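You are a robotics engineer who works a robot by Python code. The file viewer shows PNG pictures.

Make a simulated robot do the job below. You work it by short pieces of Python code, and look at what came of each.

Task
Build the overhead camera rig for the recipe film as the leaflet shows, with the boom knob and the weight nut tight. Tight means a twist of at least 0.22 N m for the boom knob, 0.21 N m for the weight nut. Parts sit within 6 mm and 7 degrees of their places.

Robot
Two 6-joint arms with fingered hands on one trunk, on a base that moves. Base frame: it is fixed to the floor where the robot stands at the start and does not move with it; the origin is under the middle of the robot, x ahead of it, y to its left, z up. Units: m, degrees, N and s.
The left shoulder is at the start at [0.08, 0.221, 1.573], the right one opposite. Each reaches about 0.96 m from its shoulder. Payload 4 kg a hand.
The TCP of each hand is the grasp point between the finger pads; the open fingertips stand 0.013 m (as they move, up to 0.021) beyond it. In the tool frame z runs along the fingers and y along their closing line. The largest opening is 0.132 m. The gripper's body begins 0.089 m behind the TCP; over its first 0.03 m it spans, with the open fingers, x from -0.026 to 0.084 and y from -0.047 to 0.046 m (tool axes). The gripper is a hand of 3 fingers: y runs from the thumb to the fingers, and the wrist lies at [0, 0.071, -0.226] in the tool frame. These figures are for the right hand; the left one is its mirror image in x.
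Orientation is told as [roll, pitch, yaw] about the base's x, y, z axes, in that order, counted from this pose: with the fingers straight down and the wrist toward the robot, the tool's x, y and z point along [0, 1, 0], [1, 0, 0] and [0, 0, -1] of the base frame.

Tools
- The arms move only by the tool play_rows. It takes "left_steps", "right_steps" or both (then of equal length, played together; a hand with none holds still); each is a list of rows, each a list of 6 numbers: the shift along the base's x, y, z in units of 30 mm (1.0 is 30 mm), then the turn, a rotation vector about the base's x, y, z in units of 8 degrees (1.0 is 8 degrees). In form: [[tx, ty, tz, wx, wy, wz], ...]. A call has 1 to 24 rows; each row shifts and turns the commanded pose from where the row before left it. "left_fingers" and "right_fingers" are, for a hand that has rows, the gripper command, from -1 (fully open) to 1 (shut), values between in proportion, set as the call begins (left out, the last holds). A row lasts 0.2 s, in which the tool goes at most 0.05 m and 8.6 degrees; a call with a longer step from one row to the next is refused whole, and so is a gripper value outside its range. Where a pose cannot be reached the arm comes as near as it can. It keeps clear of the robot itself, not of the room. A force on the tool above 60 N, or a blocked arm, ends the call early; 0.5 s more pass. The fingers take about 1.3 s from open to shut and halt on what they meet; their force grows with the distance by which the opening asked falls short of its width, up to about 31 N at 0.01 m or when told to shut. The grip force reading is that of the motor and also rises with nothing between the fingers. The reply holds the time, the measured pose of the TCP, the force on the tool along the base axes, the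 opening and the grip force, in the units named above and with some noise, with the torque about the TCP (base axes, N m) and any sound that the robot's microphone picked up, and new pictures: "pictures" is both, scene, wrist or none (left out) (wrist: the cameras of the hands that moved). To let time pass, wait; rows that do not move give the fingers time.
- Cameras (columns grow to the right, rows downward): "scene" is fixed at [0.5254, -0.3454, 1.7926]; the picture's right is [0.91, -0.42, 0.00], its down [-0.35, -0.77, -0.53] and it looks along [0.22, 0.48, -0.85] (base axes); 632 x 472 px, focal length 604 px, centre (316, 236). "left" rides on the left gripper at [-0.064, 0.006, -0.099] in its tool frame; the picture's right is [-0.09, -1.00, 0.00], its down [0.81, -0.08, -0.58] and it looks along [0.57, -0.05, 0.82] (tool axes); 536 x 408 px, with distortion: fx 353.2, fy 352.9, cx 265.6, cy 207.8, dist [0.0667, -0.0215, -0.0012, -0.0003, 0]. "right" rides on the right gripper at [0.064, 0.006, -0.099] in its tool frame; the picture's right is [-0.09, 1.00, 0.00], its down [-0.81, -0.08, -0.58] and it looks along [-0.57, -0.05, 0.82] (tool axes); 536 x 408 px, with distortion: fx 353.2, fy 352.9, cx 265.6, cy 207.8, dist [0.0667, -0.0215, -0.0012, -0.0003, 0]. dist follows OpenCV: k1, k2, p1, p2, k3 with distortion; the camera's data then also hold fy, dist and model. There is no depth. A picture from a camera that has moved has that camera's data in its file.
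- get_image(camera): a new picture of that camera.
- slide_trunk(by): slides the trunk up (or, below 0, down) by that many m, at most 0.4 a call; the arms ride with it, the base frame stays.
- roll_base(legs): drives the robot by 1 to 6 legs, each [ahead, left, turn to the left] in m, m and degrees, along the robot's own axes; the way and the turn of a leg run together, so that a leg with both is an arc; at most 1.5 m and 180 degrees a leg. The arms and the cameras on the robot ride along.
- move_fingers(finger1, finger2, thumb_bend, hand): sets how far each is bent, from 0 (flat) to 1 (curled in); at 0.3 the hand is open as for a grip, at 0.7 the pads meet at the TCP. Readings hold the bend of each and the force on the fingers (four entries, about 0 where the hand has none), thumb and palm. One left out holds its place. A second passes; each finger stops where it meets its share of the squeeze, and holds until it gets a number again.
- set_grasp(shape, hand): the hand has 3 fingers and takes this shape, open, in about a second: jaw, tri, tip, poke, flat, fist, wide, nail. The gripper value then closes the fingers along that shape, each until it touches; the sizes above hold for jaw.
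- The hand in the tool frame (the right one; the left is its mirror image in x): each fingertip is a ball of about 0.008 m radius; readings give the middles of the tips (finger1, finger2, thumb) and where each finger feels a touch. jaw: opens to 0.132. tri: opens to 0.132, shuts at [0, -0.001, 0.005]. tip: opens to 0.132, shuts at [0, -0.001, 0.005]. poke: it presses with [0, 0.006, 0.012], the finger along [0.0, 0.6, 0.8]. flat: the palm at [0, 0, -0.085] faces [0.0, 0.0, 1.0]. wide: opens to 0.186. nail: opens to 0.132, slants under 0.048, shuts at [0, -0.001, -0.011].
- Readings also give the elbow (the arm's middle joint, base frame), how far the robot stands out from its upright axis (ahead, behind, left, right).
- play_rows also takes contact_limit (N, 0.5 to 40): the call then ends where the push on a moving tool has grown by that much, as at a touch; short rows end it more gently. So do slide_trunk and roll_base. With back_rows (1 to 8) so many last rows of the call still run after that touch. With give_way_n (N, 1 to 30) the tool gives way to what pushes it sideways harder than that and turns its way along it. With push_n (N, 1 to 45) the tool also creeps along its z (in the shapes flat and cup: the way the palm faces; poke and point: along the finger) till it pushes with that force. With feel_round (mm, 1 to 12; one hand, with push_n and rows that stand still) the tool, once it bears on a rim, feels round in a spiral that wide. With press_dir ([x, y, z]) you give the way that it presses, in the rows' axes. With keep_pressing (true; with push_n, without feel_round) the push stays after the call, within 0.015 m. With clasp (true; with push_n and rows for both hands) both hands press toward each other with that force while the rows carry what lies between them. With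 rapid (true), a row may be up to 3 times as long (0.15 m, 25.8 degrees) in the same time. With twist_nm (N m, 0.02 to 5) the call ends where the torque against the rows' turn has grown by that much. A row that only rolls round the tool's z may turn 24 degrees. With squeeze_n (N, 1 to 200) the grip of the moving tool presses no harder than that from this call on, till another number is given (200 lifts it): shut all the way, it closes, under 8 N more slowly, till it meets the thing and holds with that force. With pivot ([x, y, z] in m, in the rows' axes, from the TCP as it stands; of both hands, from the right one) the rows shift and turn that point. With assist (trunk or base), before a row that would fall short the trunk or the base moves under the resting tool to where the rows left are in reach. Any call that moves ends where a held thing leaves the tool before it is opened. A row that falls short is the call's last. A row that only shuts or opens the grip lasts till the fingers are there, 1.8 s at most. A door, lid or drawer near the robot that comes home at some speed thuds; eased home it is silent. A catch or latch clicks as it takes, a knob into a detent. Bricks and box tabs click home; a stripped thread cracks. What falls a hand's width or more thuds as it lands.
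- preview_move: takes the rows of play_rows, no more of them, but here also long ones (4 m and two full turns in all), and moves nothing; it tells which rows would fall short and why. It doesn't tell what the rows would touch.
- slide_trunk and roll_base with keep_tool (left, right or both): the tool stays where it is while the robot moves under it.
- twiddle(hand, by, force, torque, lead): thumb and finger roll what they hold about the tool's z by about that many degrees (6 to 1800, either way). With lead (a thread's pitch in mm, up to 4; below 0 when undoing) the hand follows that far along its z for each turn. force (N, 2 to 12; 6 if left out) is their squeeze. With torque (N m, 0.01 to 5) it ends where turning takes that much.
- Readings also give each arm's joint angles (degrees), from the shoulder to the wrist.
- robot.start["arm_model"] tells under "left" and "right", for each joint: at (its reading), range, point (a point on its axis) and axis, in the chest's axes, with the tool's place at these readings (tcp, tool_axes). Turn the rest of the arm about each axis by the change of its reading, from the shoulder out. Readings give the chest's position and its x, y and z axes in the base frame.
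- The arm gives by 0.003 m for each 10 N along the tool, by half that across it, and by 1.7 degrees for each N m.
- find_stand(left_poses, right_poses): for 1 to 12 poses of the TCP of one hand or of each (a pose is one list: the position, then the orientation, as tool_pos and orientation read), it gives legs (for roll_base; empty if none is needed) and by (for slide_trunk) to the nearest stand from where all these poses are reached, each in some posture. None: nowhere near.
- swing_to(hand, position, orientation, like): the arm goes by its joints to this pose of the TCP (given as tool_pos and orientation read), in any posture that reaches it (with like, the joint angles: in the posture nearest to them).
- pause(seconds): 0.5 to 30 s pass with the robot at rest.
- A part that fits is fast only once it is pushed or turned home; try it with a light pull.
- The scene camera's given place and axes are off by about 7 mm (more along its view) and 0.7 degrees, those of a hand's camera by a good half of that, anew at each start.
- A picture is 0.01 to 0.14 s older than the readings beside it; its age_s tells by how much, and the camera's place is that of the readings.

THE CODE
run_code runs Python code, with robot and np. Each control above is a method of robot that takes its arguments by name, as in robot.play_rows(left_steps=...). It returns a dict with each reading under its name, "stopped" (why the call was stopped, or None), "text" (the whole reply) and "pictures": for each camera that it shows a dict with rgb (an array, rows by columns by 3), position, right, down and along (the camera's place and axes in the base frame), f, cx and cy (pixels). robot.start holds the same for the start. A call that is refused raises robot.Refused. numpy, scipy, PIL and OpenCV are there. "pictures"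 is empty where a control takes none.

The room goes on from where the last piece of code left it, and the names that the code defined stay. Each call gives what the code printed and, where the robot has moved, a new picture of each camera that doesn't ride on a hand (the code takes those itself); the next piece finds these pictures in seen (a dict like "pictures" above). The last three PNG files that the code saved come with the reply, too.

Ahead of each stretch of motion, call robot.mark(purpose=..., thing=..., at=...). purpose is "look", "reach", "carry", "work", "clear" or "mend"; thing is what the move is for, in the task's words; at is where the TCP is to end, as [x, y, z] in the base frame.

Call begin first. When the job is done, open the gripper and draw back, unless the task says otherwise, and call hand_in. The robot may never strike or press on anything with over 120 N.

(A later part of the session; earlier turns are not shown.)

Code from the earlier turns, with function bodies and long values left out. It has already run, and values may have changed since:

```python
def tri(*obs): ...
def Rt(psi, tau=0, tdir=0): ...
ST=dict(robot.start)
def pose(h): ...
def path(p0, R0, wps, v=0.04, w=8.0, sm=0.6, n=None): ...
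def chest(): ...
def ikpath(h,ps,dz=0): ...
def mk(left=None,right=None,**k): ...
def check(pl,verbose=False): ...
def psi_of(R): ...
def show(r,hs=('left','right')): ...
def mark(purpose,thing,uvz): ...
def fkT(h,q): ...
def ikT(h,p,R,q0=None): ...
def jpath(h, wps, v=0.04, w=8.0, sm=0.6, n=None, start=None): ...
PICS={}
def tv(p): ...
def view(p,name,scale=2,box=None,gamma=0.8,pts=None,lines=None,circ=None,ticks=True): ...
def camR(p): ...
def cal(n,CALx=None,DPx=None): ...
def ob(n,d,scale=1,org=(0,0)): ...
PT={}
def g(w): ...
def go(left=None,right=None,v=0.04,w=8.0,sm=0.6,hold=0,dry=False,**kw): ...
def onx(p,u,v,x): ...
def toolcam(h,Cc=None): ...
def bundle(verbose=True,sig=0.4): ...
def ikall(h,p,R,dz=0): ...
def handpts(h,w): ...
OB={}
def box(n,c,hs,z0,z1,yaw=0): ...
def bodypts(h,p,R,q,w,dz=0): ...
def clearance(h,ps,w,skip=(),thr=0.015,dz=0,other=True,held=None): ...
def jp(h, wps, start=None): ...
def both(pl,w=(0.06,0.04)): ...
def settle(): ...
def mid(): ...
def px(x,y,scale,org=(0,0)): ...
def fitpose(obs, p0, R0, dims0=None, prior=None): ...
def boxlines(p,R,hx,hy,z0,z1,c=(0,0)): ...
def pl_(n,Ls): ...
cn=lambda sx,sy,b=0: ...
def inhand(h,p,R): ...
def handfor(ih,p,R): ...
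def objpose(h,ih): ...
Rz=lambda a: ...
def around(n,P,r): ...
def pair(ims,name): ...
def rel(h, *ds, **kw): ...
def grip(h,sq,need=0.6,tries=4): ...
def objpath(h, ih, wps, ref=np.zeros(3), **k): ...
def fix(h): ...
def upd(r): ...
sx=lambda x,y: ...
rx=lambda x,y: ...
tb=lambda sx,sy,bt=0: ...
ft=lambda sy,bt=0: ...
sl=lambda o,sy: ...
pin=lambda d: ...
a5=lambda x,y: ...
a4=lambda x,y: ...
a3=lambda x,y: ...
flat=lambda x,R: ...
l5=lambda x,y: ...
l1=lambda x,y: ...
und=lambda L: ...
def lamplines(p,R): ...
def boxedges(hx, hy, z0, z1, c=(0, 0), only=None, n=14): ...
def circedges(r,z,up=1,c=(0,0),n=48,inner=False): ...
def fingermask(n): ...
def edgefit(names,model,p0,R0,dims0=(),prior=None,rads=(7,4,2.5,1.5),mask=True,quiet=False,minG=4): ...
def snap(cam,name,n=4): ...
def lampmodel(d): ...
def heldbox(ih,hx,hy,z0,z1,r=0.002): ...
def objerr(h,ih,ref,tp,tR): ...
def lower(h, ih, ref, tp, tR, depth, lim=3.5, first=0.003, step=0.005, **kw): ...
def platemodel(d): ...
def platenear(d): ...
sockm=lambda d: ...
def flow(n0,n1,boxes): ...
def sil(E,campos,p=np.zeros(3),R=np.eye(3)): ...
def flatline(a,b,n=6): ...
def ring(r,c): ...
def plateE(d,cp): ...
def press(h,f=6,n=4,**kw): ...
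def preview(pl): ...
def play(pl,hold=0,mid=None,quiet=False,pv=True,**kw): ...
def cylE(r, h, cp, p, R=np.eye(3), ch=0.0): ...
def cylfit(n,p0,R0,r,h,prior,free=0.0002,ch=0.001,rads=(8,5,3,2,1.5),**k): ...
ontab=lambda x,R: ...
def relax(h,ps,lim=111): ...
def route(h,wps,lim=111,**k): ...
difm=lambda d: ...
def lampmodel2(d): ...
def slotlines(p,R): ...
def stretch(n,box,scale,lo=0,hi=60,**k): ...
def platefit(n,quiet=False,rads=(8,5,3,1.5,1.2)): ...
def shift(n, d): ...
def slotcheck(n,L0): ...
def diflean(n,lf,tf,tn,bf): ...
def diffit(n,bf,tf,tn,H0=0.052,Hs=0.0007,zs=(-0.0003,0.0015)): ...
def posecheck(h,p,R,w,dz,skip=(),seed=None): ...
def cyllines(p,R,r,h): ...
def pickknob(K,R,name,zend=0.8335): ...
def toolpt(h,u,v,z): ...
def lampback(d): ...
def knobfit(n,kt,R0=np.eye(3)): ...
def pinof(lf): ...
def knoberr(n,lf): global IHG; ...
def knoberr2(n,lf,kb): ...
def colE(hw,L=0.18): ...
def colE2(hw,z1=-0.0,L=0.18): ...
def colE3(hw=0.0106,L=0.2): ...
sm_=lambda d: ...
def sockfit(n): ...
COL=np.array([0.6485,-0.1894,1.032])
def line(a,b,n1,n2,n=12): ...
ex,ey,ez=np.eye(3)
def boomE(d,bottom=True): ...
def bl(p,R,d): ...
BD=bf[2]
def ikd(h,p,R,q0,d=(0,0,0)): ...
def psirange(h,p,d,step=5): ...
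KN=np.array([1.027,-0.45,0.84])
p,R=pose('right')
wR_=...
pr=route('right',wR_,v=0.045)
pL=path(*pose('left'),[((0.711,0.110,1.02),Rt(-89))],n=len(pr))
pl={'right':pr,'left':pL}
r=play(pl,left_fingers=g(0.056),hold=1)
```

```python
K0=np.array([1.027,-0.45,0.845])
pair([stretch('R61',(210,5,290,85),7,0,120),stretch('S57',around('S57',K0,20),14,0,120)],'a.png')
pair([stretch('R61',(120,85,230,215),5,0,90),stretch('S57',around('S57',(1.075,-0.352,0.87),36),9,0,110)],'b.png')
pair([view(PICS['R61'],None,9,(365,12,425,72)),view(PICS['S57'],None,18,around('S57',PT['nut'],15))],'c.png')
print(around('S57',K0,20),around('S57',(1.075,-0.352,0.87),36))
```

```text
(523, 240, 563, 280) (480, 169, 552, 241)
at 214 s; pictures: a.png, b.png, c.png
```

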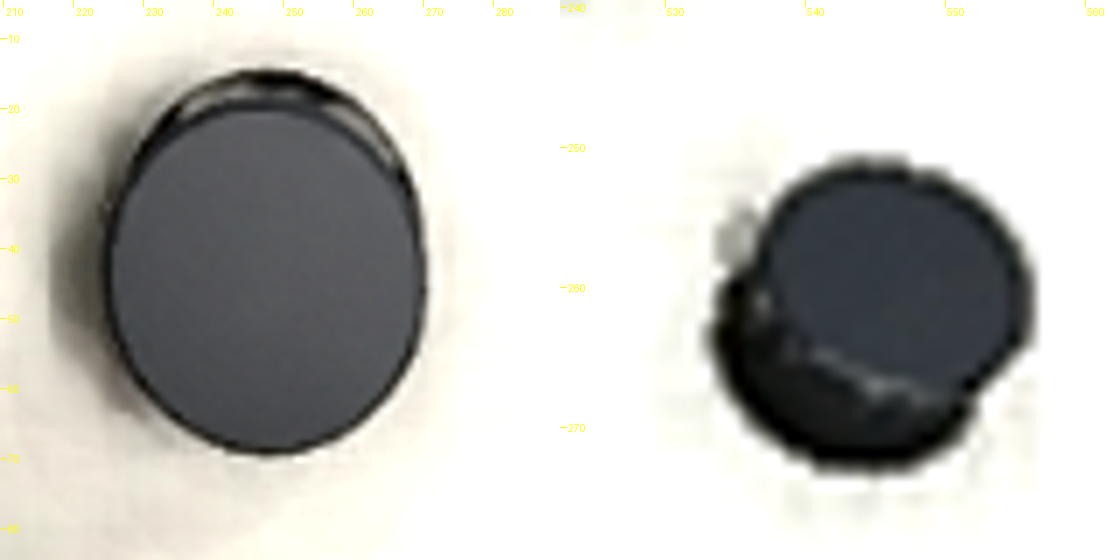

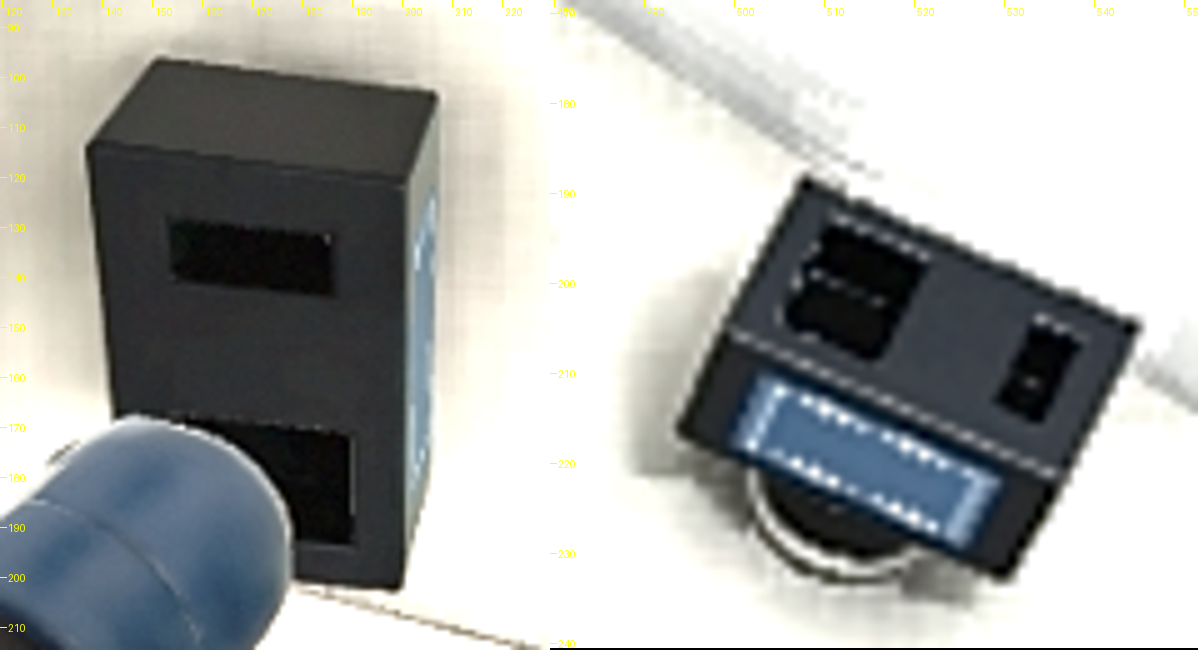

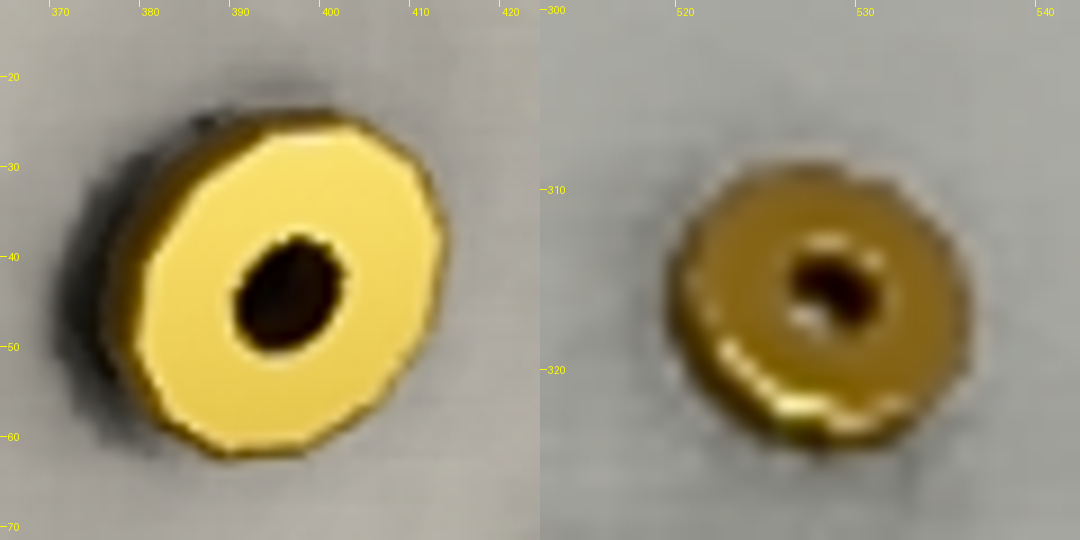

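```python
kt,e=tri((cal('R61'),*px(267,276,7,(210,5))),(cal('S57'),*px(896-560,282,14,(523,240)))); print('knob top',kt,e)
def kmodel(n): 
    cp=cal(n)['position']; return cylE(0.0175,0.022,cp,kt,np.eye(3),0.001)
for n in('R61','S57'):
    cylfit(n,kt,np.eye(3),0.0175,kt[2]-0.8225,lambda x,R:flat(x,R)+[(x[2]-kt[2])/0.0003],free=0.003,rads=(4,2.5,1.5),mask=False)
ob=(120,85); os_=(480,169)
co=[('R61',lambda d:(d[0],-d[1],0),px(87,147,5,ob)),('R61',lambda d:(-d[0],-d[1],0),px(405,184,5,ob)),('R61',lambda d:(-d[0],d[1],0),px(403,591,5,ob)),('R61',lambda d:(d[0],-d[1],-d[2]),px(157,56,5,ob)),('R61',lambda d:(-d[0],-d[1],-d[2]),px(439,93,5,ob)),
('S57',lambda d:(d[0],d[1],0),px(803-550,172,9,os_)),('S57',lambda d:(d[0],-d[1],0),px(1145-550,322,9,os_)),('S57',lambda d:(-d[0],d[1],-d[2]),px(675-550,432,9,os_)),('S57',lambda d:(-d[0],-d[1],-d[2]),px(1008-550,583,9,os_)),('S57',lambda d:(-d[0],-d[1],0),px(1066-550,478,9,os_))]
CAMF=fitpose(co,np.array([1.075,-0.352,0.89]),Rz(15),[0.024,0.038,0.04],prior=flat)
nt,e=tri((cal('R61'),*px(290,294,9,(365,12))),(cal('S57'),*px(835-540,297,18,around('S57',PT['nut'],15)[:2]))); print('nut',nt,e)
```

```text
knob top [ 1.0353 -0.4533  0.8401] [0.6, 0.6]
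['R61'] pos [ 1.0351 -0.4528  0.8402] moved [-0.2  0.5  0. ] yaw -0.0 tilt [-0.  0.] dims [0.0183 0.0199] n [57] rms 0.27 sd [0.1 0.2 0.3] [0.1 0.1 0.1]
['S57'] pos [ 1.0371 -0.4524  0.8402] moved [1.8 0.9 0. ] yaw -0.0 tilt [ 0. -0.] dims [0.0174 0.022 ] n [59] rms 0.15 sd [0.5 0.2 0.3] [0.1 0.1 0.1]
pos [ 1.067  -0.3629  0.8914] rotvec deg [-0.  -0.  12.9] dims [0.0224 0.0363 0.039 ] sd mm [0.2 0.3 0.6] deg [0.1 0.1 0.3] res 1.6
nut [ 0.9235 -0.4909  0.8329] [0.2, 0.2]
at 214 s; pictures: none, as the robot has not moved
```

```python
box('cam',CAMF[0][:2],(0.0225,0.0365),0.8225,0.8915,12.9); box('knob',(1.035,-0.453),(0.018,0.018),0.8225,0.843)
KN=np.array([1.0352,-0.4529,0.8425])
print(chest()[0])
for dz in(-0.14,-0.155): print(posecheck('right',(1.035,-0.453,0.839),Rt(-155),0.056,dz,skip=('knob','table','table2')))
clearance('right',[pose('right')],0.052,dz=0,thr=0.04)
clearance('right',[(pose('right')[0]+[0,0,-0.15],pose('right')[1])],0.052,dz=-0.15,thr=0.04)
clearance('left',[(pose('left')[0]+[0,0,-0.15],pose('left')[1])],0.056,dz=-0.15,thr=0.04)
r=upd(robot.slide_trunk(by=-0.15)); show(r)
snap('right','R62',6); snap('left','L62',6)
view(PICS['R62'],'a.png',2,gamma=0.7); view(PICS['L62'],'b.png',2,gamma=0.7)
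```

```text
[ 0.3303 -0.0557  1.5594]
[([8, 45, 32, 29, -46, 132], {'cam': (20, 'finger')})]
[([8, 43, 38, 27, -49, 135], {'cam': (20, 'finger')})]
right 1 rows; short: [] qmin [  8  38  55  24 -60 141] qmax [  8  38  55  24 -60 141] | near: {}
right 1 rows; short: [] qmin [  8  38  55  24 -60 141] qmax [  8  38  55  24 -60 141] | near: {'cam': (23, 0, 'finger'), 'knob': (37, 0, 'finger')}
left 1 rows; short: [] qmin [  -1   -3  110  -41 -104 -100] qmax [  -1   -3  110  -41 -104 -100] | near: {'table': (35, 0, 'finger'), 'boom': (18, 0, 'finger'), 'bhold': (21, 0, 'finger')}
t=216.9 left uvz [0.7116 0.1098 0.8701] psi -89.0 z [ 0.004  0.003 -1.   ] F [ 0.2 -0.9  0.4] M [ 0.02 -0.02 -0.03] w 0.055 gf 0.0 ff [0.0, 0.0, 0.0, 0.1, 0.0, 0.1] q [  -1   -4  111  -42 -104 -100]
t=216.9 right uvz [ 1.025  -0.4503  0.8935] psi -154.9 z [ 0.001  0.002 -1.   ] F [-1.2 -0.3  0.3] M [-0.03  0.04 -0.01] w 0.0518 gf 0.0 ff [0.0, 0.1, 0.1, 0.0, 0.0, 0.0] q [  8  38  56  24 -61 141]
at 217 s; pictures: scene, a.png, b.png
```

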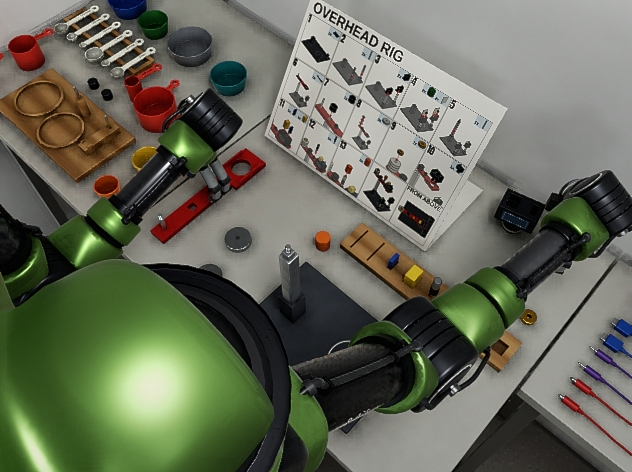

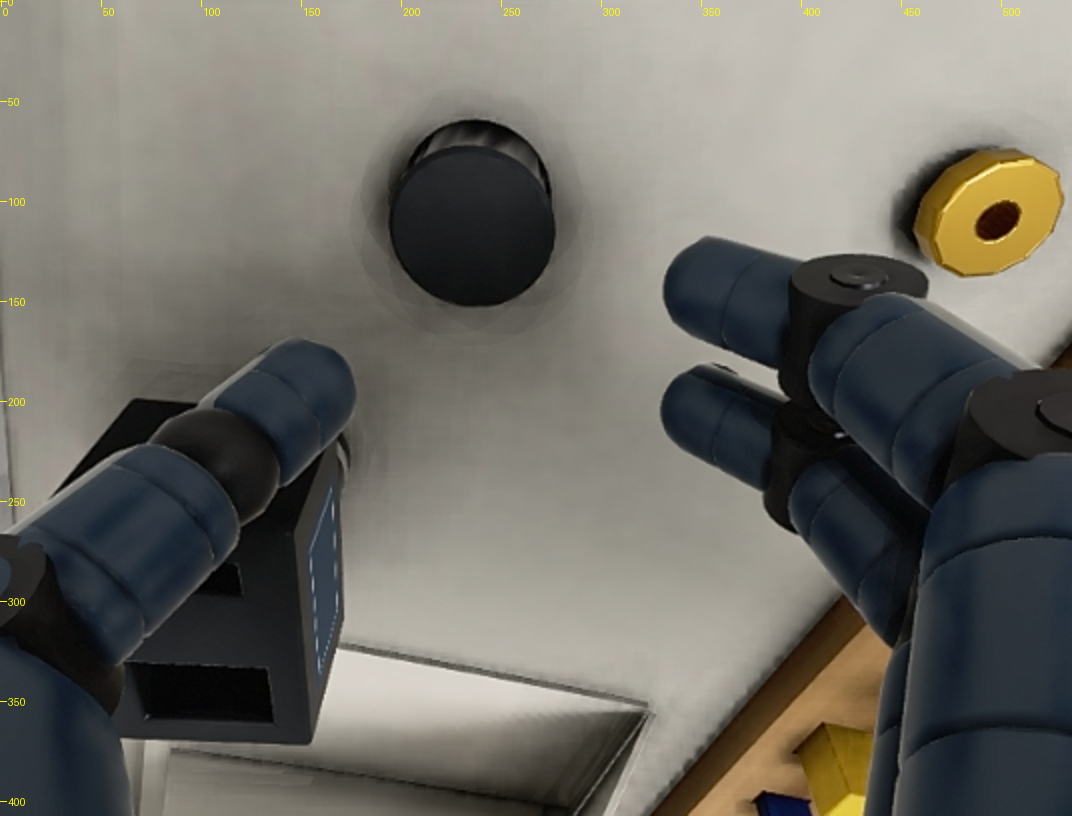

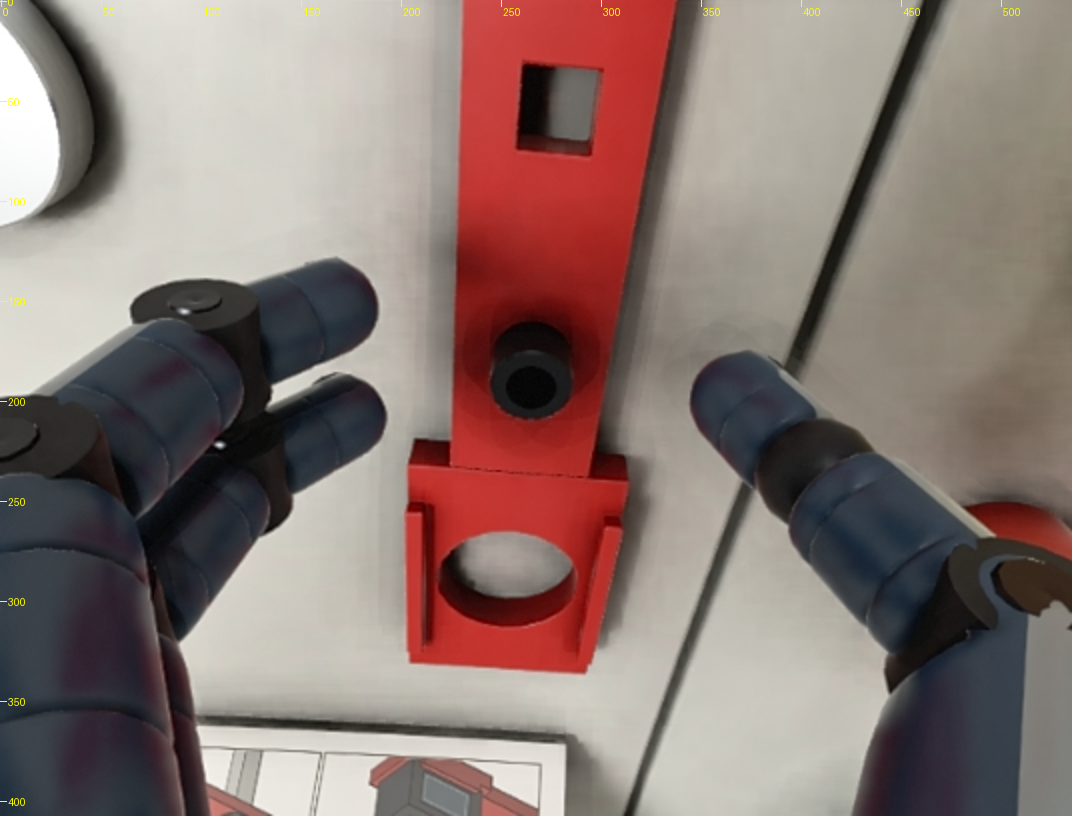

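```python
kf=cylfit('R62',KN,np.eye(3),0.018,0.02,lambda x,R:flat(x,R)+[(x[2]-0.8425)/0.002],free=0.001,rads=(6,4,2.5,1.5),mask=False)
kt,e=tri((cal('R61'),*px(267,276,7,(210,5))),(cal('R62'),*px(472,226,2))); print(kt,e)
bf2=edgefit(['L61','L62'],boomE,np.array([0.674,0.1096,0.831]),Rz(1),BD,prior=lambda x,R:flat(x,R)+[(x[7]-0.0108)/0.0005,(x[8]+0.0893)/0.0003],rads=(5,3,2,1.5),minG=6)
bf3=edgefit(['L62'],lambda d:boomE(bf2[2]),bf2[0],bf2[1],prior=lambda x,R:flat(x,R),rads=(3,2,1.5),minG=6)
snap('scene','S62',8)
edgefit(['S62'],lambda d:boomE(bf2[2]),bf2[0],bf2[1],prior=lambda x,R:flat(x,R)+[(x[2]-0.833)/0.0003],rads=(3,2,1.5),minG=6,mask=False)
pair([view(PICS['L62'],None,2.5,(180,0,360,350),lines=pl_('L62',bl(bf3[0],bf3[1],bf2[2]))),view(PICS['R62'],None,5,(180,40,300,170),lines=pl_('R62',cyllines(kf[0],kf[1],*kf[2])))],'a.png')
```

```text
['R62'] pos [ 1.0345 -0.4535  0.8427] moved [-0.7 -0.6  0.2] yaw -0.0 tilt [ 0. -0.] dims [0.018  0.0203] n [58] rms 0.28 sd [0.1 0.7 1.9] [0.1 0.1 0.1]
[ 1.035  -0.4539  0.8399] [0.2, 0.2]
['L61', 'L62'] pos [0.6738 0.1092 0.8275] moved [-0.2 -0.4 -3.5] yaw 0.9 tilt [-0. -0.] dims [ 0.0183  0.0108 -0.0893  0.0891  0.1737  0.0293  0.0074  0.1314  0.0206] n [96, 116] rms 0.34 sd [0.1 0.  0.4] [0.1 0.1 0. ]
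['L62'] pos [0.6738 0.1092 0.8274] moved [ 0. -0. -0.] yaw 0.8 tilt [-0. -0.] dims [] n [116] rms 0.19 sd [0.1 0.  0.2] [0.1 0.1 0. ]
['S62'] pos [0.6702 0.1061 0.8329] moved [-3.5 -3.1  5.5] yaw 1.3 tilt [0. 0.] dims [] n [174] rms 0.34 sd [0.2 0.3 0.3] [0.1 0.1 0.2]
at 217 s; pictures: a.png
```

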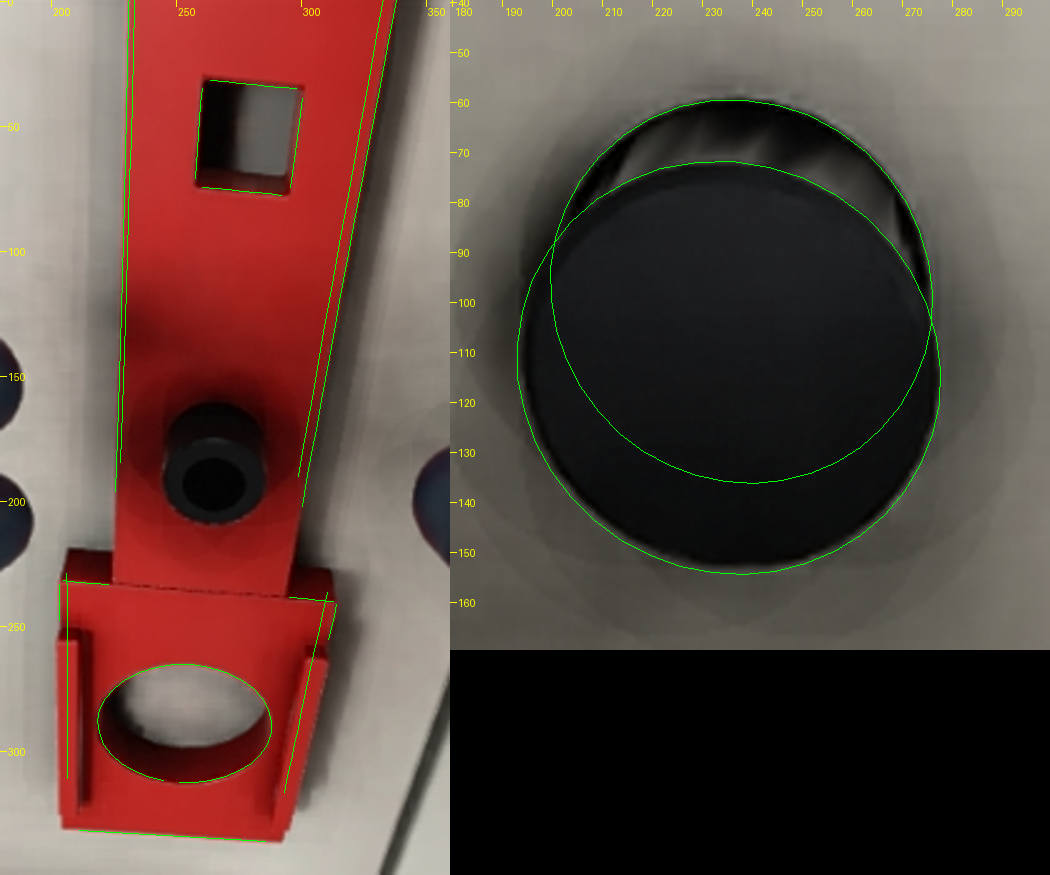

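```python
BD=bf2[2]; BP=(bf3[0],bf3[1])
Rk=Rt(-155); gk=np.array([1.0345,-0.4535,0.8400])-0.001*Rk[:,1]
gb=BP[0]+BP[1]@[0.039,0,0]; gb[2]=0.842; Rb=Rt(-89.2)
mark('reach','boom',gb)
pl=mk(left=[(gb,Rb)],right=[(np.r_[gk[:2],0.868],Rk),(gk,Rk)],v=0.014,sm=0.5)
clearance('right',pl['right'],0.052,thr=0.02); clearance('left',pl['left'],0.055)
r=play(pl,hold=1,left_fingers=g(0.050))
r=rel('left',*[(0,0,-0.0015)]*9,contact_limit=2.5)
snap('right','R63',4); snap('left','L63',4)
print(gk-pose('right')[0], gb-pose('left')[0])
pair([view(PICS['L63'],None,1.3,gamma=0.7),view(PICS['R63'],None,1.3,gamma=0.7)],'a.png')
```

```text
right 6 rows; short: [] qmin [  8  39  35  24 -59 134] qmax [  8  44  53  28 -48 141] | near: {'table': (4, 5, 'finger'), 'cam': (20, 4, 'finger'), 'knob': (2, 5, 'finger')}
left 6 rows; short: [] qmin [  -1   -4  106  -41 -103  -99] qmax [  -1   -3  110  -41 -100  -97] | near: {'table': (6, 5, 'finger'), 'boom': (-6, 5, 'finger')}
t=218.9 left uvz [0.7117 0.1099 0.8427] psi -89.0 z [-0.003 -0.005 -1.   ] F [ 0.1 -0.7  0. ] M [0.03 0.01 0.01] w 0.0496 gf 0.0 ff [0.0, 0.0, 0.0, 0.0, 0.0, 0.0] q [  -1   -4  107  -40 -101  -97]
t=218.9 right uvz [ 1.0346 -0.4523  0.8395] psi -154.9 z [ 0.002  0.001 -1.   ] F [ 1.2  0.1 -0.5] M [-0.01  0.   -0.01] w 0.0518 gf 0.0 ff [0.0, 0.0, 0.0, 0.0, 0.0, 0.1] q [  8  42  39  28 -50 135]
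  > left joints allow a turn about the tool's z of: [70.0, -20.0]
  > right joints allow a turn about the tool's z of: [20.0, -20.0]
STOPPED: stopped in row 8 (left hand): the force on the tool changed by as much as was asked; the commanded pose now lies on the row's line, as far along as the tool got
t=221.0 left uvz [0.7131 0.1125 0.8337] psi -89.0 z [-0.002 -0.004 -1.   ] F [ 0.1 -0.8  0.4] M [ 0.01  0.04 -0.01] w 0.0503 gf 0.1 ff [0.0, 0.1, 0.0, 0.0, 0.0, 0.1] q [  -1   -4  105  -40 -100  -96]
  > left joints allow a turn about the tool's z of: [70.0, -20.0]
  > stopped in row 8 (left hand): the force on the tool changed by as much as was asked; the commanded pose now lies on the row's line, as far along as the tool got
[ 0.0004 -0.0009  0.0005] [-0.0003 -0.0028  0.0083]
at 221 s; pictures: scene, a.png
```

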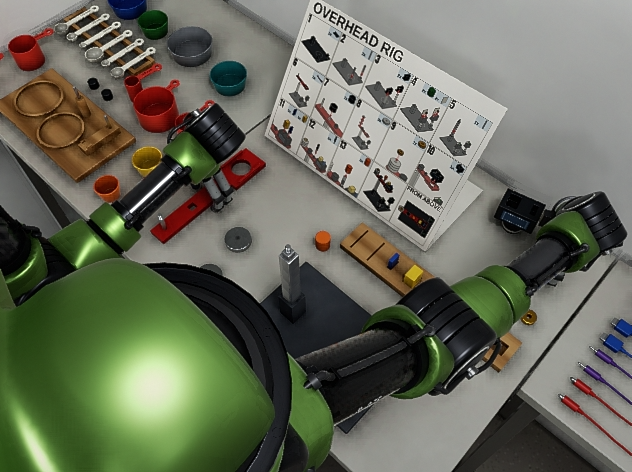

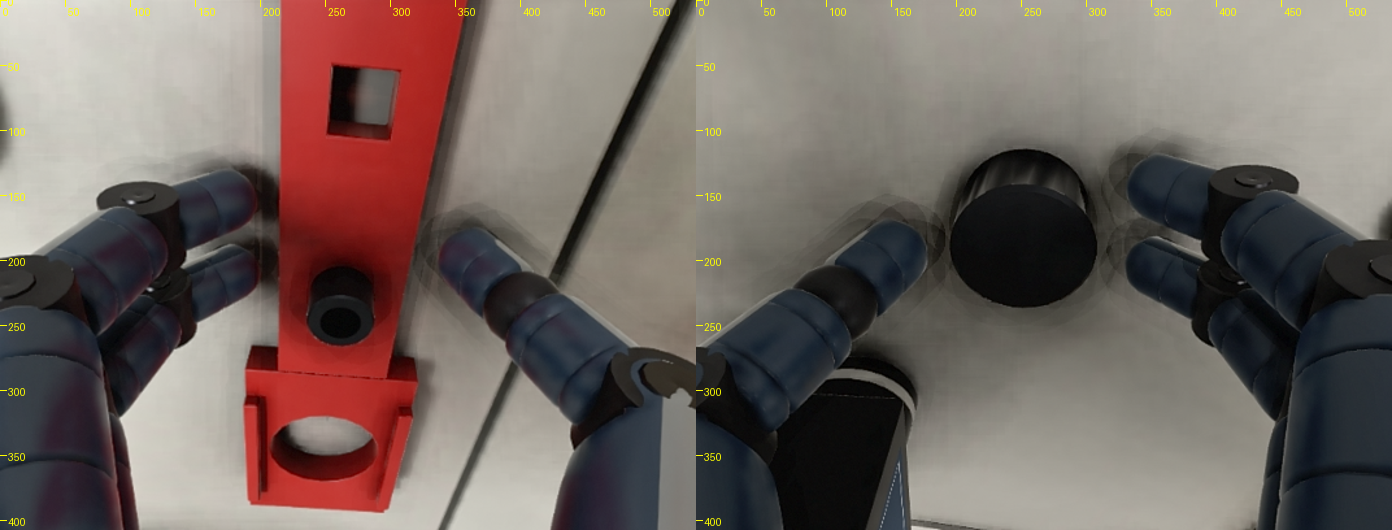

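```python
bf4=edgefit(['L63'],lambda d:boomE(BD),BP[0],BP[1],prior=lambda x,R:flat(x,R),rads=(6,3,2,1.5),minG=6)
ih=inhand('left',bf4[0],bf4[1]); print(ih[0]*1000); print(ST['left_fingertips'])
H_=handpts('left',0.0366); print(H_[H_[:,2]>-0.02].round(4))
kf=cylfit('R63',KN,np.eye(3),0.018,0.02,lambda x,R:flat(x,R),free=0.0001,rads=(6,4,2.5,1.5),mask=False)
print(inhand('right',kf[0],kf[1])[0]*1000)
```

```text
['L63'] pos [0.6738 0.1108 0.828 ] moved [0.  1.7 0.5] yaw 0.8 tilt [-0. -0.] dims [] n [117] rms 0.26 sd [0.1 0.  0.2] [0.1 0.1 0. ]
[-39.3042   1.0004   5.8462]
[[-0.012, 0.0333, 0.0046], [0.0123, 0.033, 0.0044], [0.0004, -0.0339, 0.0039]]
[[ 0.012   0.0263  0.005   0.0085  0.    ]
 [ 0.012   0.0303  0.0005  0.009   0.    ]
 [ 0.012   0.0342 -0.004   0.0095  0.    ]
 [ 0.012   0.0382 -0.0085  0.01    0.    ]
 [ 0.012   0.0422 -0.013   0.0105  0.    ]
 [ 0.012   0.0422 -0.013   0.0105  0.    ]
 [-0.012   0.0263  0.005   0.0085  0.    ]
 [-0.012   0.0303  0.0005  0.009   0.    ]
 [-0.012   0.0342 -0.004   0.0095  0.    ]
 [-0.012   0.0382 -0.0085  0.01    0.    ]
 [-0.012   0.0422 -0.013   0.0105  0.    ]
 [-0.012   0.0422 -0.013   0.0105  0.    ]
 [ 0.     -0.0263  0.005   0.0085  0.    ]
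 [ 0.     -0.0303  0.0005  0.009   0.    ]
 [ 0.     -0.0342 -0.004   0.0095  0.    ]
 [ 0.     -0.0382 -0.0085  0.01    0.    ]
 [ 0.     -0.0422 -0.013   0.0105  0.    ]
 [ 0.     -0.0422 -0.013   0.0105  0.    ]]
['R63'] pos [ 1.0353 -0.4538  0.843 ] moved [ 0.1 -0.9  0.5] yaw -0.0 tilt [-0.  0.] dims [0.018 0.02 ] n [56] rms 0.30 sd [0.1 0.3 0.5] [0.1 0.1 0.1]
[ 1.5862  0.4055 -3.4754]
at 221 s; pictures: none, as the robot has not moved
```

```python
hw,t,x0,x1,x2,hw2,hh,xl,rl=BD
def tm(d):
    E=[]
    for s in(1,-1): E.append(line((x1,s*(hw+0.003),-d[0]),(x1,s*hw2,-d[0]),ez,ez,6))
    E.append(line((hh,-hh*0.9,-d[0]),(hh,hh*0.3,-d[0]),ez,ez,7)); E.append(line((-hh*0.8,-hh,-d[0]),(hh*0.8,-hh,-d[0]),ez,ez,7))
    return E+boomE(BD,False)
tf=edgefit(['L63'],tm,bf4[0],bf4[1],[0.010],prior=lambda x,R:flat(x,R),rads=(3,2,1.5),minG=6)
Ls=[e[0]@tf[1].T+tf[0] for e in tm(tf[2])]
hc=cylfit('L63',tf[0]+tf[1]@[0.053,0,0.014],np.eye(3),0.009,0.014,lambda x,R:flat(x,R)+[(x[2]-x[7]-tf[0][2])/0.0002],free=0.003,rads=(6,4,2.5,1.5))
print(tf[1].T@(hc[0]-tf[0]))
view(PICS['L63'],'a.png',3.2,(130,30,400,320),lines=pl_('L63',Ls+cyllines(hc[0],hc[1],*hc[2])),gamma=0.6)
```

```text
['L63'] pos [0.6739 0.1108 0.8279] moved [ 0.  0. -0.] yaw 0.8 tilt [-0.1 -0. ] dims [0.0113] n [143] rms 0.24 sd [0.1 0.  0.2] [0.1 0.1 0. ]
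['L63'] pos [0.7274 0.1117 0.8414] moved [ 0.5  0.1 -0.6] yaw 0.0 tilt [-0. -0.] dims [0.0092 0.0135] n [60] rms 0.22 sd [0.2 0.1 0.3] [0.1 0.1 0.1]
[0.0535 0.     0.0134]
at 221 s; pictures: a.png
```

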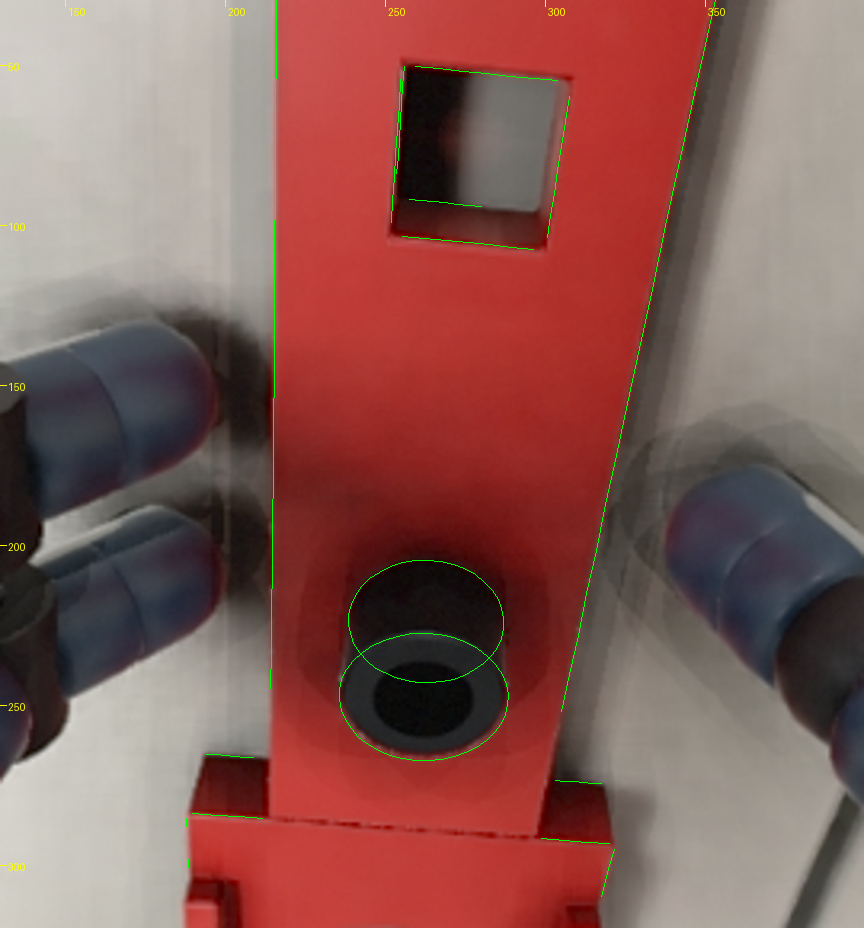

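```python
r=upd(robot.play_rows(left_steps=[[0]*6]*3,push_n=3,press_dir=[0,0,-1])); show(r,['left'])
r=upd(robot.play_rows(left_steps=[[0]*6]*5,left_fingers=1,squeeze_n=24,push_n=3,press_dir=[0,0,-1])); show(r,['left'])
mark('reach','boom knob',gk)
grip('right',22)
show(r,['left']); print(ST['left_fingertips'], ST['left_touch'])
snap('right','R64',4); snap('left','L64',4)
bf4=edgefit(['L64'],lambda d:boomE(BD),bf4[0],bf4[1],prior=lambda x,R:[0],rads=(6,3,2,1.5),minG=6)
ih=inhand('left',bf4[0],bf4[1]); print(ih[0]*1000)
pair([view(PICS['L64'],None,1.3,gamma=0.7),view(PICS['R64'],None,1.3,gamma=0.7)],'a.png')
```

```text
t=221.8 left uvz [0.7137 0.111  0.8332] psi -88.9 z [-0.002 -0.002 -1.   ] F [-0.5 -0.4  3.1] M [ 0.05 -0.    0.  ] w 0.0503 gf 0.1 ff [0.4, 0.7, 0.1, 0.1, 2.3, 0.0] q [  -1   -4  105  -40 -100  -96]
  > left joints allow a turn about the tool's z of: [70.0, -20.0]
  > left_touch: [[-0.0105, 0.0335, 0.0151], [0.0122, 0.0328, 0.014], [0.0006, -0.0373, 0.0134]]
t=223.4 left uvz [0.7134 0.1112 0.834 ] psi -89.0 z [-0.001 -0.007 -1.   ] F [ 0.  -0.4  0.3] M [-0.1   0.02  0.02] w 0.0335 gf 23.2 ff [11.5, 11.4, 0.0, 0.1, 21.1, 0.0] q [  -1   -4  105  -40 -100  -96]
  > left joints allow a turn about the tool's z of: [70.0, -20.0]
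  > left_touch: [[-0.0119, 0.0185, 0.0042], [0.0115, 0.0194, 0.0057], [0.0001, -0.0171, 0.0029]]
t=225.6 right uvz [ 1.0348 -0.4524  0.8393] psi -155.0 z [ 0.002  0.001 -1.   ] F [-0.4 -0.  -0.6] M [0.   0.01 0.01] w 0.0283 gf 15.4 ff [7.6, 5.6, 0.0, 0.0, 13.6, 0.1] q [  8  42  39  28 -50 135]
  > right_touch: [[0.011, 0.0162, 0.0045], [-0.0078, 0.015, 0.0051], [-0.0006, -0.0151, 0.0038]]
[[0.0116, 0.0224, 0.0054], [-0.0115, 0.0198, 0.0052], [0.0, -0.0211, 0.0028]]
t=225.6 left uvz [0.7132 0.1112 0.8342] psi -89.0 z [-0.001 -0.007 -1.   ] F [ 1.3 -1.4  0. ] M [-0.09  0.01  0.01] w 0.0332 gf 23.9 ff [11.6, 11.5, 0.0, 0.0, 21.6, 0.0] q [  -1   -4  105  -40 -100  -96]
  > left joints allow a turn about the tool's z of: [70.0, -20.0]
  > left_touch: [[-0.0119, 0.0185, 0.0042], [0.0115, 0.0194, 0.0057], [0.0001, -0.0171, 0.0029]]
[[-0.0121, 0.0234, 0.0048], [0.0118, 0.023, 0.0048], [0.0006, -0.0233, 0.0032]] [[-0.0111, 0.0194, 0.0049], [0.0119, 0.0189, 0.0053], [-0.0004, -0.0168, 0.0032]]
['L64'] pos [0.6732 0.1094 0.8291] moved [-0.7 -1.4  1.1] yaw 0.9 tilt [-0.2 -0.7] dims [] n [107] rms 0.27 sd [0.1 0.  0.2] [0.2 0.1 0. ]
[-40.0449   1.0329   5.1778]
at 226 s; pictures: scene, a.png
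```

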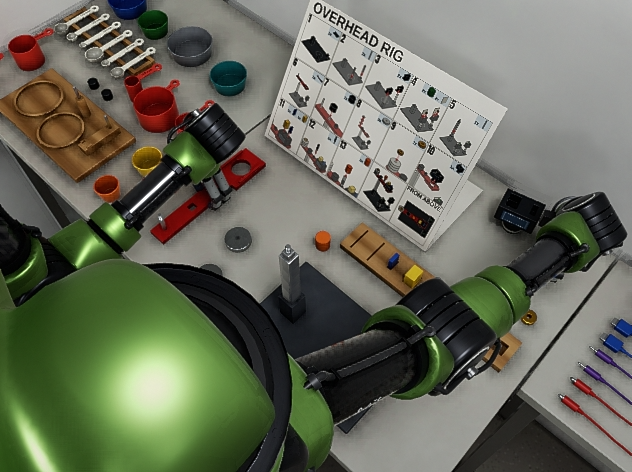

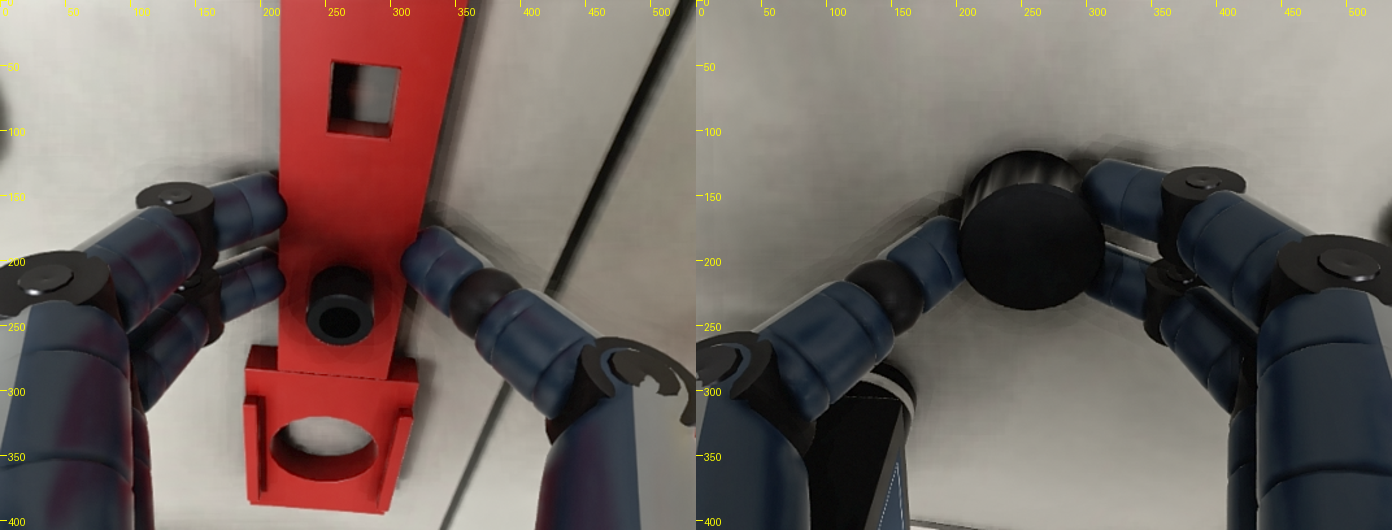

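```python
mark('carry','boom',(0.6485,-0.229,1.05))
r=upd(robot.play_rows(left_steps=[[0,0,0.1,0,0,0],[0,0,0.2,0,0,0],[0,0,0.2,0,0,0]],right_steps=[[0,0,0.1,0,0,0],[0,0,0.2,0,0,0],[0,0,0.2,0,0,0]])); show(r)
snap('right','R65',4); snap('left','L65',4)
p,R=objpose('left',ih)
bf5=edgefit(['L65'],lambda d:boomE(BD),p,R,prior=lambda x,R:[0],rads=(8,5,3,2,1.5),minG=6)
ih=inhand('left',bf5[0],bf5[1]); print(ih[0]*1000)
pair([view(PICS['L65'],None,1.3,gamma=0.7,lines=pl_('L65',bl(bf5[0],bf5[1],BD))),view(PICS['R65'],None,1.3,gamma=0.7)],'a.png')
```

```text
t=226.7 left uvz [0.712  0.1104 0.8468] psi -89.0 z [-0.003 -0.003 -1.   ] F [ 0.1  0.4 -2.6] M [ 0.04 -0.04 -0.01] w 0.0329 gf 23.9 ff [10.4, 10.3, 0.1, 0.0, 20.8, 0.1] q [  -1   -4  107  -41 -102  -97]
t=226.7 right uvz [ 1.0344 -0.4522  0.8559] psi -155.0 z [ 0.001  0.003 -1.   ] F [ 0.8 -0.1  0. ] M [-0.01  0.   -0.01] w 0.0283 gf 15.1 ff [7.6, 5.6, 0.0, 0.1, 13.6, 0.1] q [  8  41  44  26 -53 137]
  > left joints allow a turn about the tool's z of: [70.0, -20.0]
  > right joints allow a turn about the tool's z of: [20.0, -30.0]
  > left_touch: [[-0.0109, 0.0186, 0.0046], [0.0124, 0.0193, 0.005], [0.0008, -0.017, 0.0028]]
  > right_touch: [[0.0097, 0.0174, 0.0042], [-0.0079, 0.0144, 0.0049], [-0.0003, -0.0152, 0.003]]
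['L65'] pos [0.672  0.1088 0.8417] moved [0.  0.1 0. ] yaw 0.8 tilt [ 0.4 -1.3] dims [] n [106] rms 0.29 sd [0.1 0.  0.2] [0.2 0.1 0. ]
[-40.0178   0.9733   5.1679]
at 227 s; pictures: scene, a.png
```

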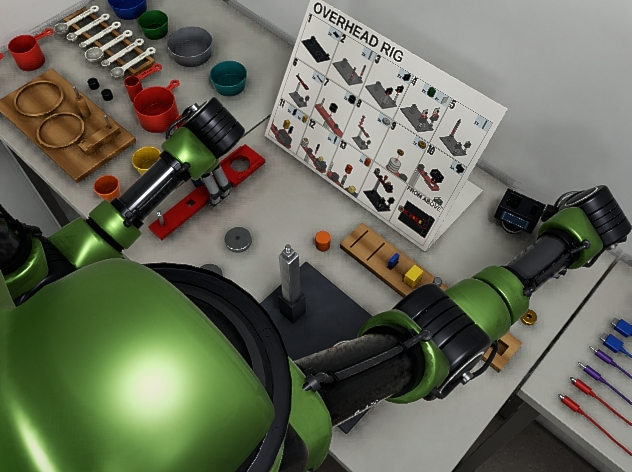

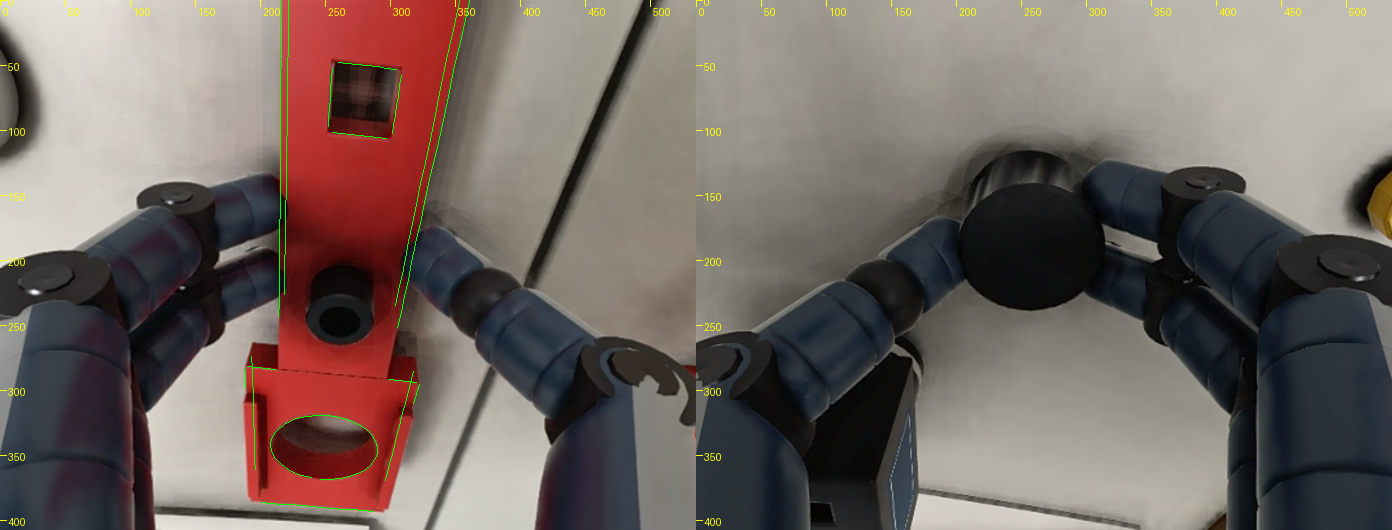

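```python
IHB=ih
for k in('boom','bpin','bhold','knob'): OB.pop(k,None)
r=upd(robot.slide_trunk(by=0.17)); show(r); print(chest()[0])
def boomheld(ih):
    P=[(x,y,z) for x in np.linspace(-0.089,0.088,10) for y in(-0.018,0.018) for z in(0,-0.011)]+[(x,y,z) for x in np.linspace(0.088,0.173,5) for y in(-0.029,0.029) for z in(0.005,-0.011)]+[(-0.068,0,z) for z in(0.02,0.047)]
    P=np.array(P); return np.c_[P@ih[1].T+ih[0],np.full(len(P),0.002)]
p,R=objpose('left',IHB)
RB=Rz(-89.9)
tgt=np.array([0.6485,-0.1894,1.078])
mid=handfor(IHB,(0.67,0.0,1.078),Rz(-50)); end=handfor(IHB,tgt,RB)
pL=path(*pose('left'),[mid,end],v=0.035,w=7)
clearance('left',pL,0.034,held=boomheld(IHB),thr=0.04)
print([q.round().astype(int).tolist() for q,e in ikpath('left',pL)]); print(preview({'left':pL}))
```

```text
t=229.5 left uvz [0.714  0.1108 1.0183] psi -89.0 z [-0.003 -0.003 -1.   ] F [-0.1  0.2 -3.2] M [0.03 0.03 0.02] w 0.0328 gf 24.4 ff [10.4, 10.2, 0.1, 0.0, 20.8, 0.1] q [  -1   -4  107  -41 -101  -97]
t=229.5 right uvz [ 1.0359 -0.4524  1.0248] psi -155.0 z [ 0.002  0.004 -1.   ] F [ 0.3 -0.  -0.1] M [ 0.01 -0.02  0.02] w 0.0283 gf 15.2 ff [7.6, 5.5, 0.0, 0.0, 13.6, 0.0] q [  8  41  44  26 -53 137]
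  > left_touch: [[-0.0124, 0.0196, 0.0051], [0.0126, 0.0185, 0.0053], [-0.0002, -0.0173, 0.0036]]
  > right_touch: [[0.0099, 0.017, 0.0052], [-0.008, 0.0152, 0.0036], [0.0, -0.0146, 0.0024]]
[ 0.3308 -0.0575  1.578 ]
left 15 rows; short: [] qmin [ -51   -8  108  -41 -101 -135] qmax [ -2  -2 123 -29 -88 -99] | near: {'col': (33, 11, 'held'), 'stud': (5, 11, 'held')}
[[-2, -4, 108, -41, -101, -99], [-4, -5, 110, -40, -100, -103], [-7, -6, 113, -39, -99, -106], [-10, -7, 115, -39, -97, -110], [-13, -8, 117, -38, -96, -114], [-16, -8, 119, -36, -95, -118], [-19, -8, 121, -35, -94, -122], [-22, -8, 123, -34, -94, -125], [-26, -8, 123, -33, -93, -127], [-32, -8, 123, -32, -92, -128], [-37, -7, 122, -32, -92, -129], [-41, -6, 121, -31, -91, -131], [-46, -4, 119, -30, -90, -133], [-49, -3, 117, -29, -89, -134], [-51, -2, 116, -29, -88, -135]]
True
at 230 s; pictures: scene
```

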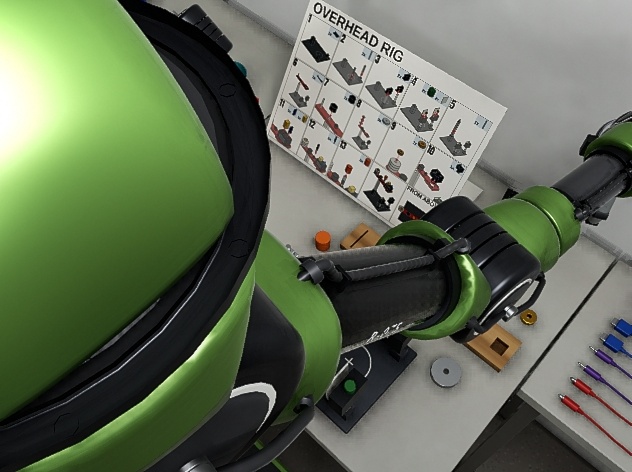

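```python
mid=handfor(IHB,(0.67,0.0,1.088),Rz(-50)); end=handfor(IHB,(0.6485,-0.1894,1.085),RB)
pL=path(*pose('left'),[mid,end],v=0.035,w=7)
clearance('left',pL,0.034,held=boomheld(IHB),thr=0.04)
r=play({'left':pL},hold=2); settle()
snap('left','L66',8)
p,R=objpose('left',IHB)
bf6=edgefit(['L66'],lambda d:boomE(BD),p,R,prior=lambda x,R:[0],rads=(5,3,2,1.5),minG=6)
IHB=inhand('left',bf6[0],bf6[1]); print(IHB[0]*1000)
Lc=boxlines(COL,Rz(0),0.007,0.007,0,0.01)+cyllines(COL+[0,0,0.0267],np.eye(3),0.004,0.0167)
view(PICS['L66'],'a.png',2,gamma=0.7)
view(PICS['L66'],'b.png',8,(230,10,330,120),gamma=0.7,lines=pl_('L66',Lc))
```

```text
left 15 rows; short: [] qmin [ -51   -8  108  -41 -101 -136] qmax [ -2  -1 124 -29 -89 -99] | near: {'stud': (13, 12, 'held')}
t=233.3 left uvz [ 0.6499 -0.2289  1.0909] psi -179.8 z [-0.025 -0.005 -1.   ] F [ 0.1  0.3 -3.6] M [ 0.01 -0.05  0.01] w 0.0332 gf 24.0 ff [11.3, 11.1, 0.0, 0.0, 22.5, 0.1] q [ -51   -1  117  -29  -89 -136]
  > left joints allow a turn about the tool's z of: [30.0, -40.0]
  > left_touch: [[-0.0115, 0.0187, 0.0053], [0.0123, 0.018, 0.0046], [0.0005, -0.0181, 0.0028]]
['L66'] pos [ 0.6491 -0.1901  1.0853] moved [ 0.4 -1.1 -0.2] yaw -90.0 tilt [ 0.3 -0.4] dims [] n [106] rms 0.26 sd [0.  0.1 0.2] [0.1 0.2 0. ]
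[-38.9602   0.5336   5.3437]
at 234 s; pictures: scene, a.png, b.png
```

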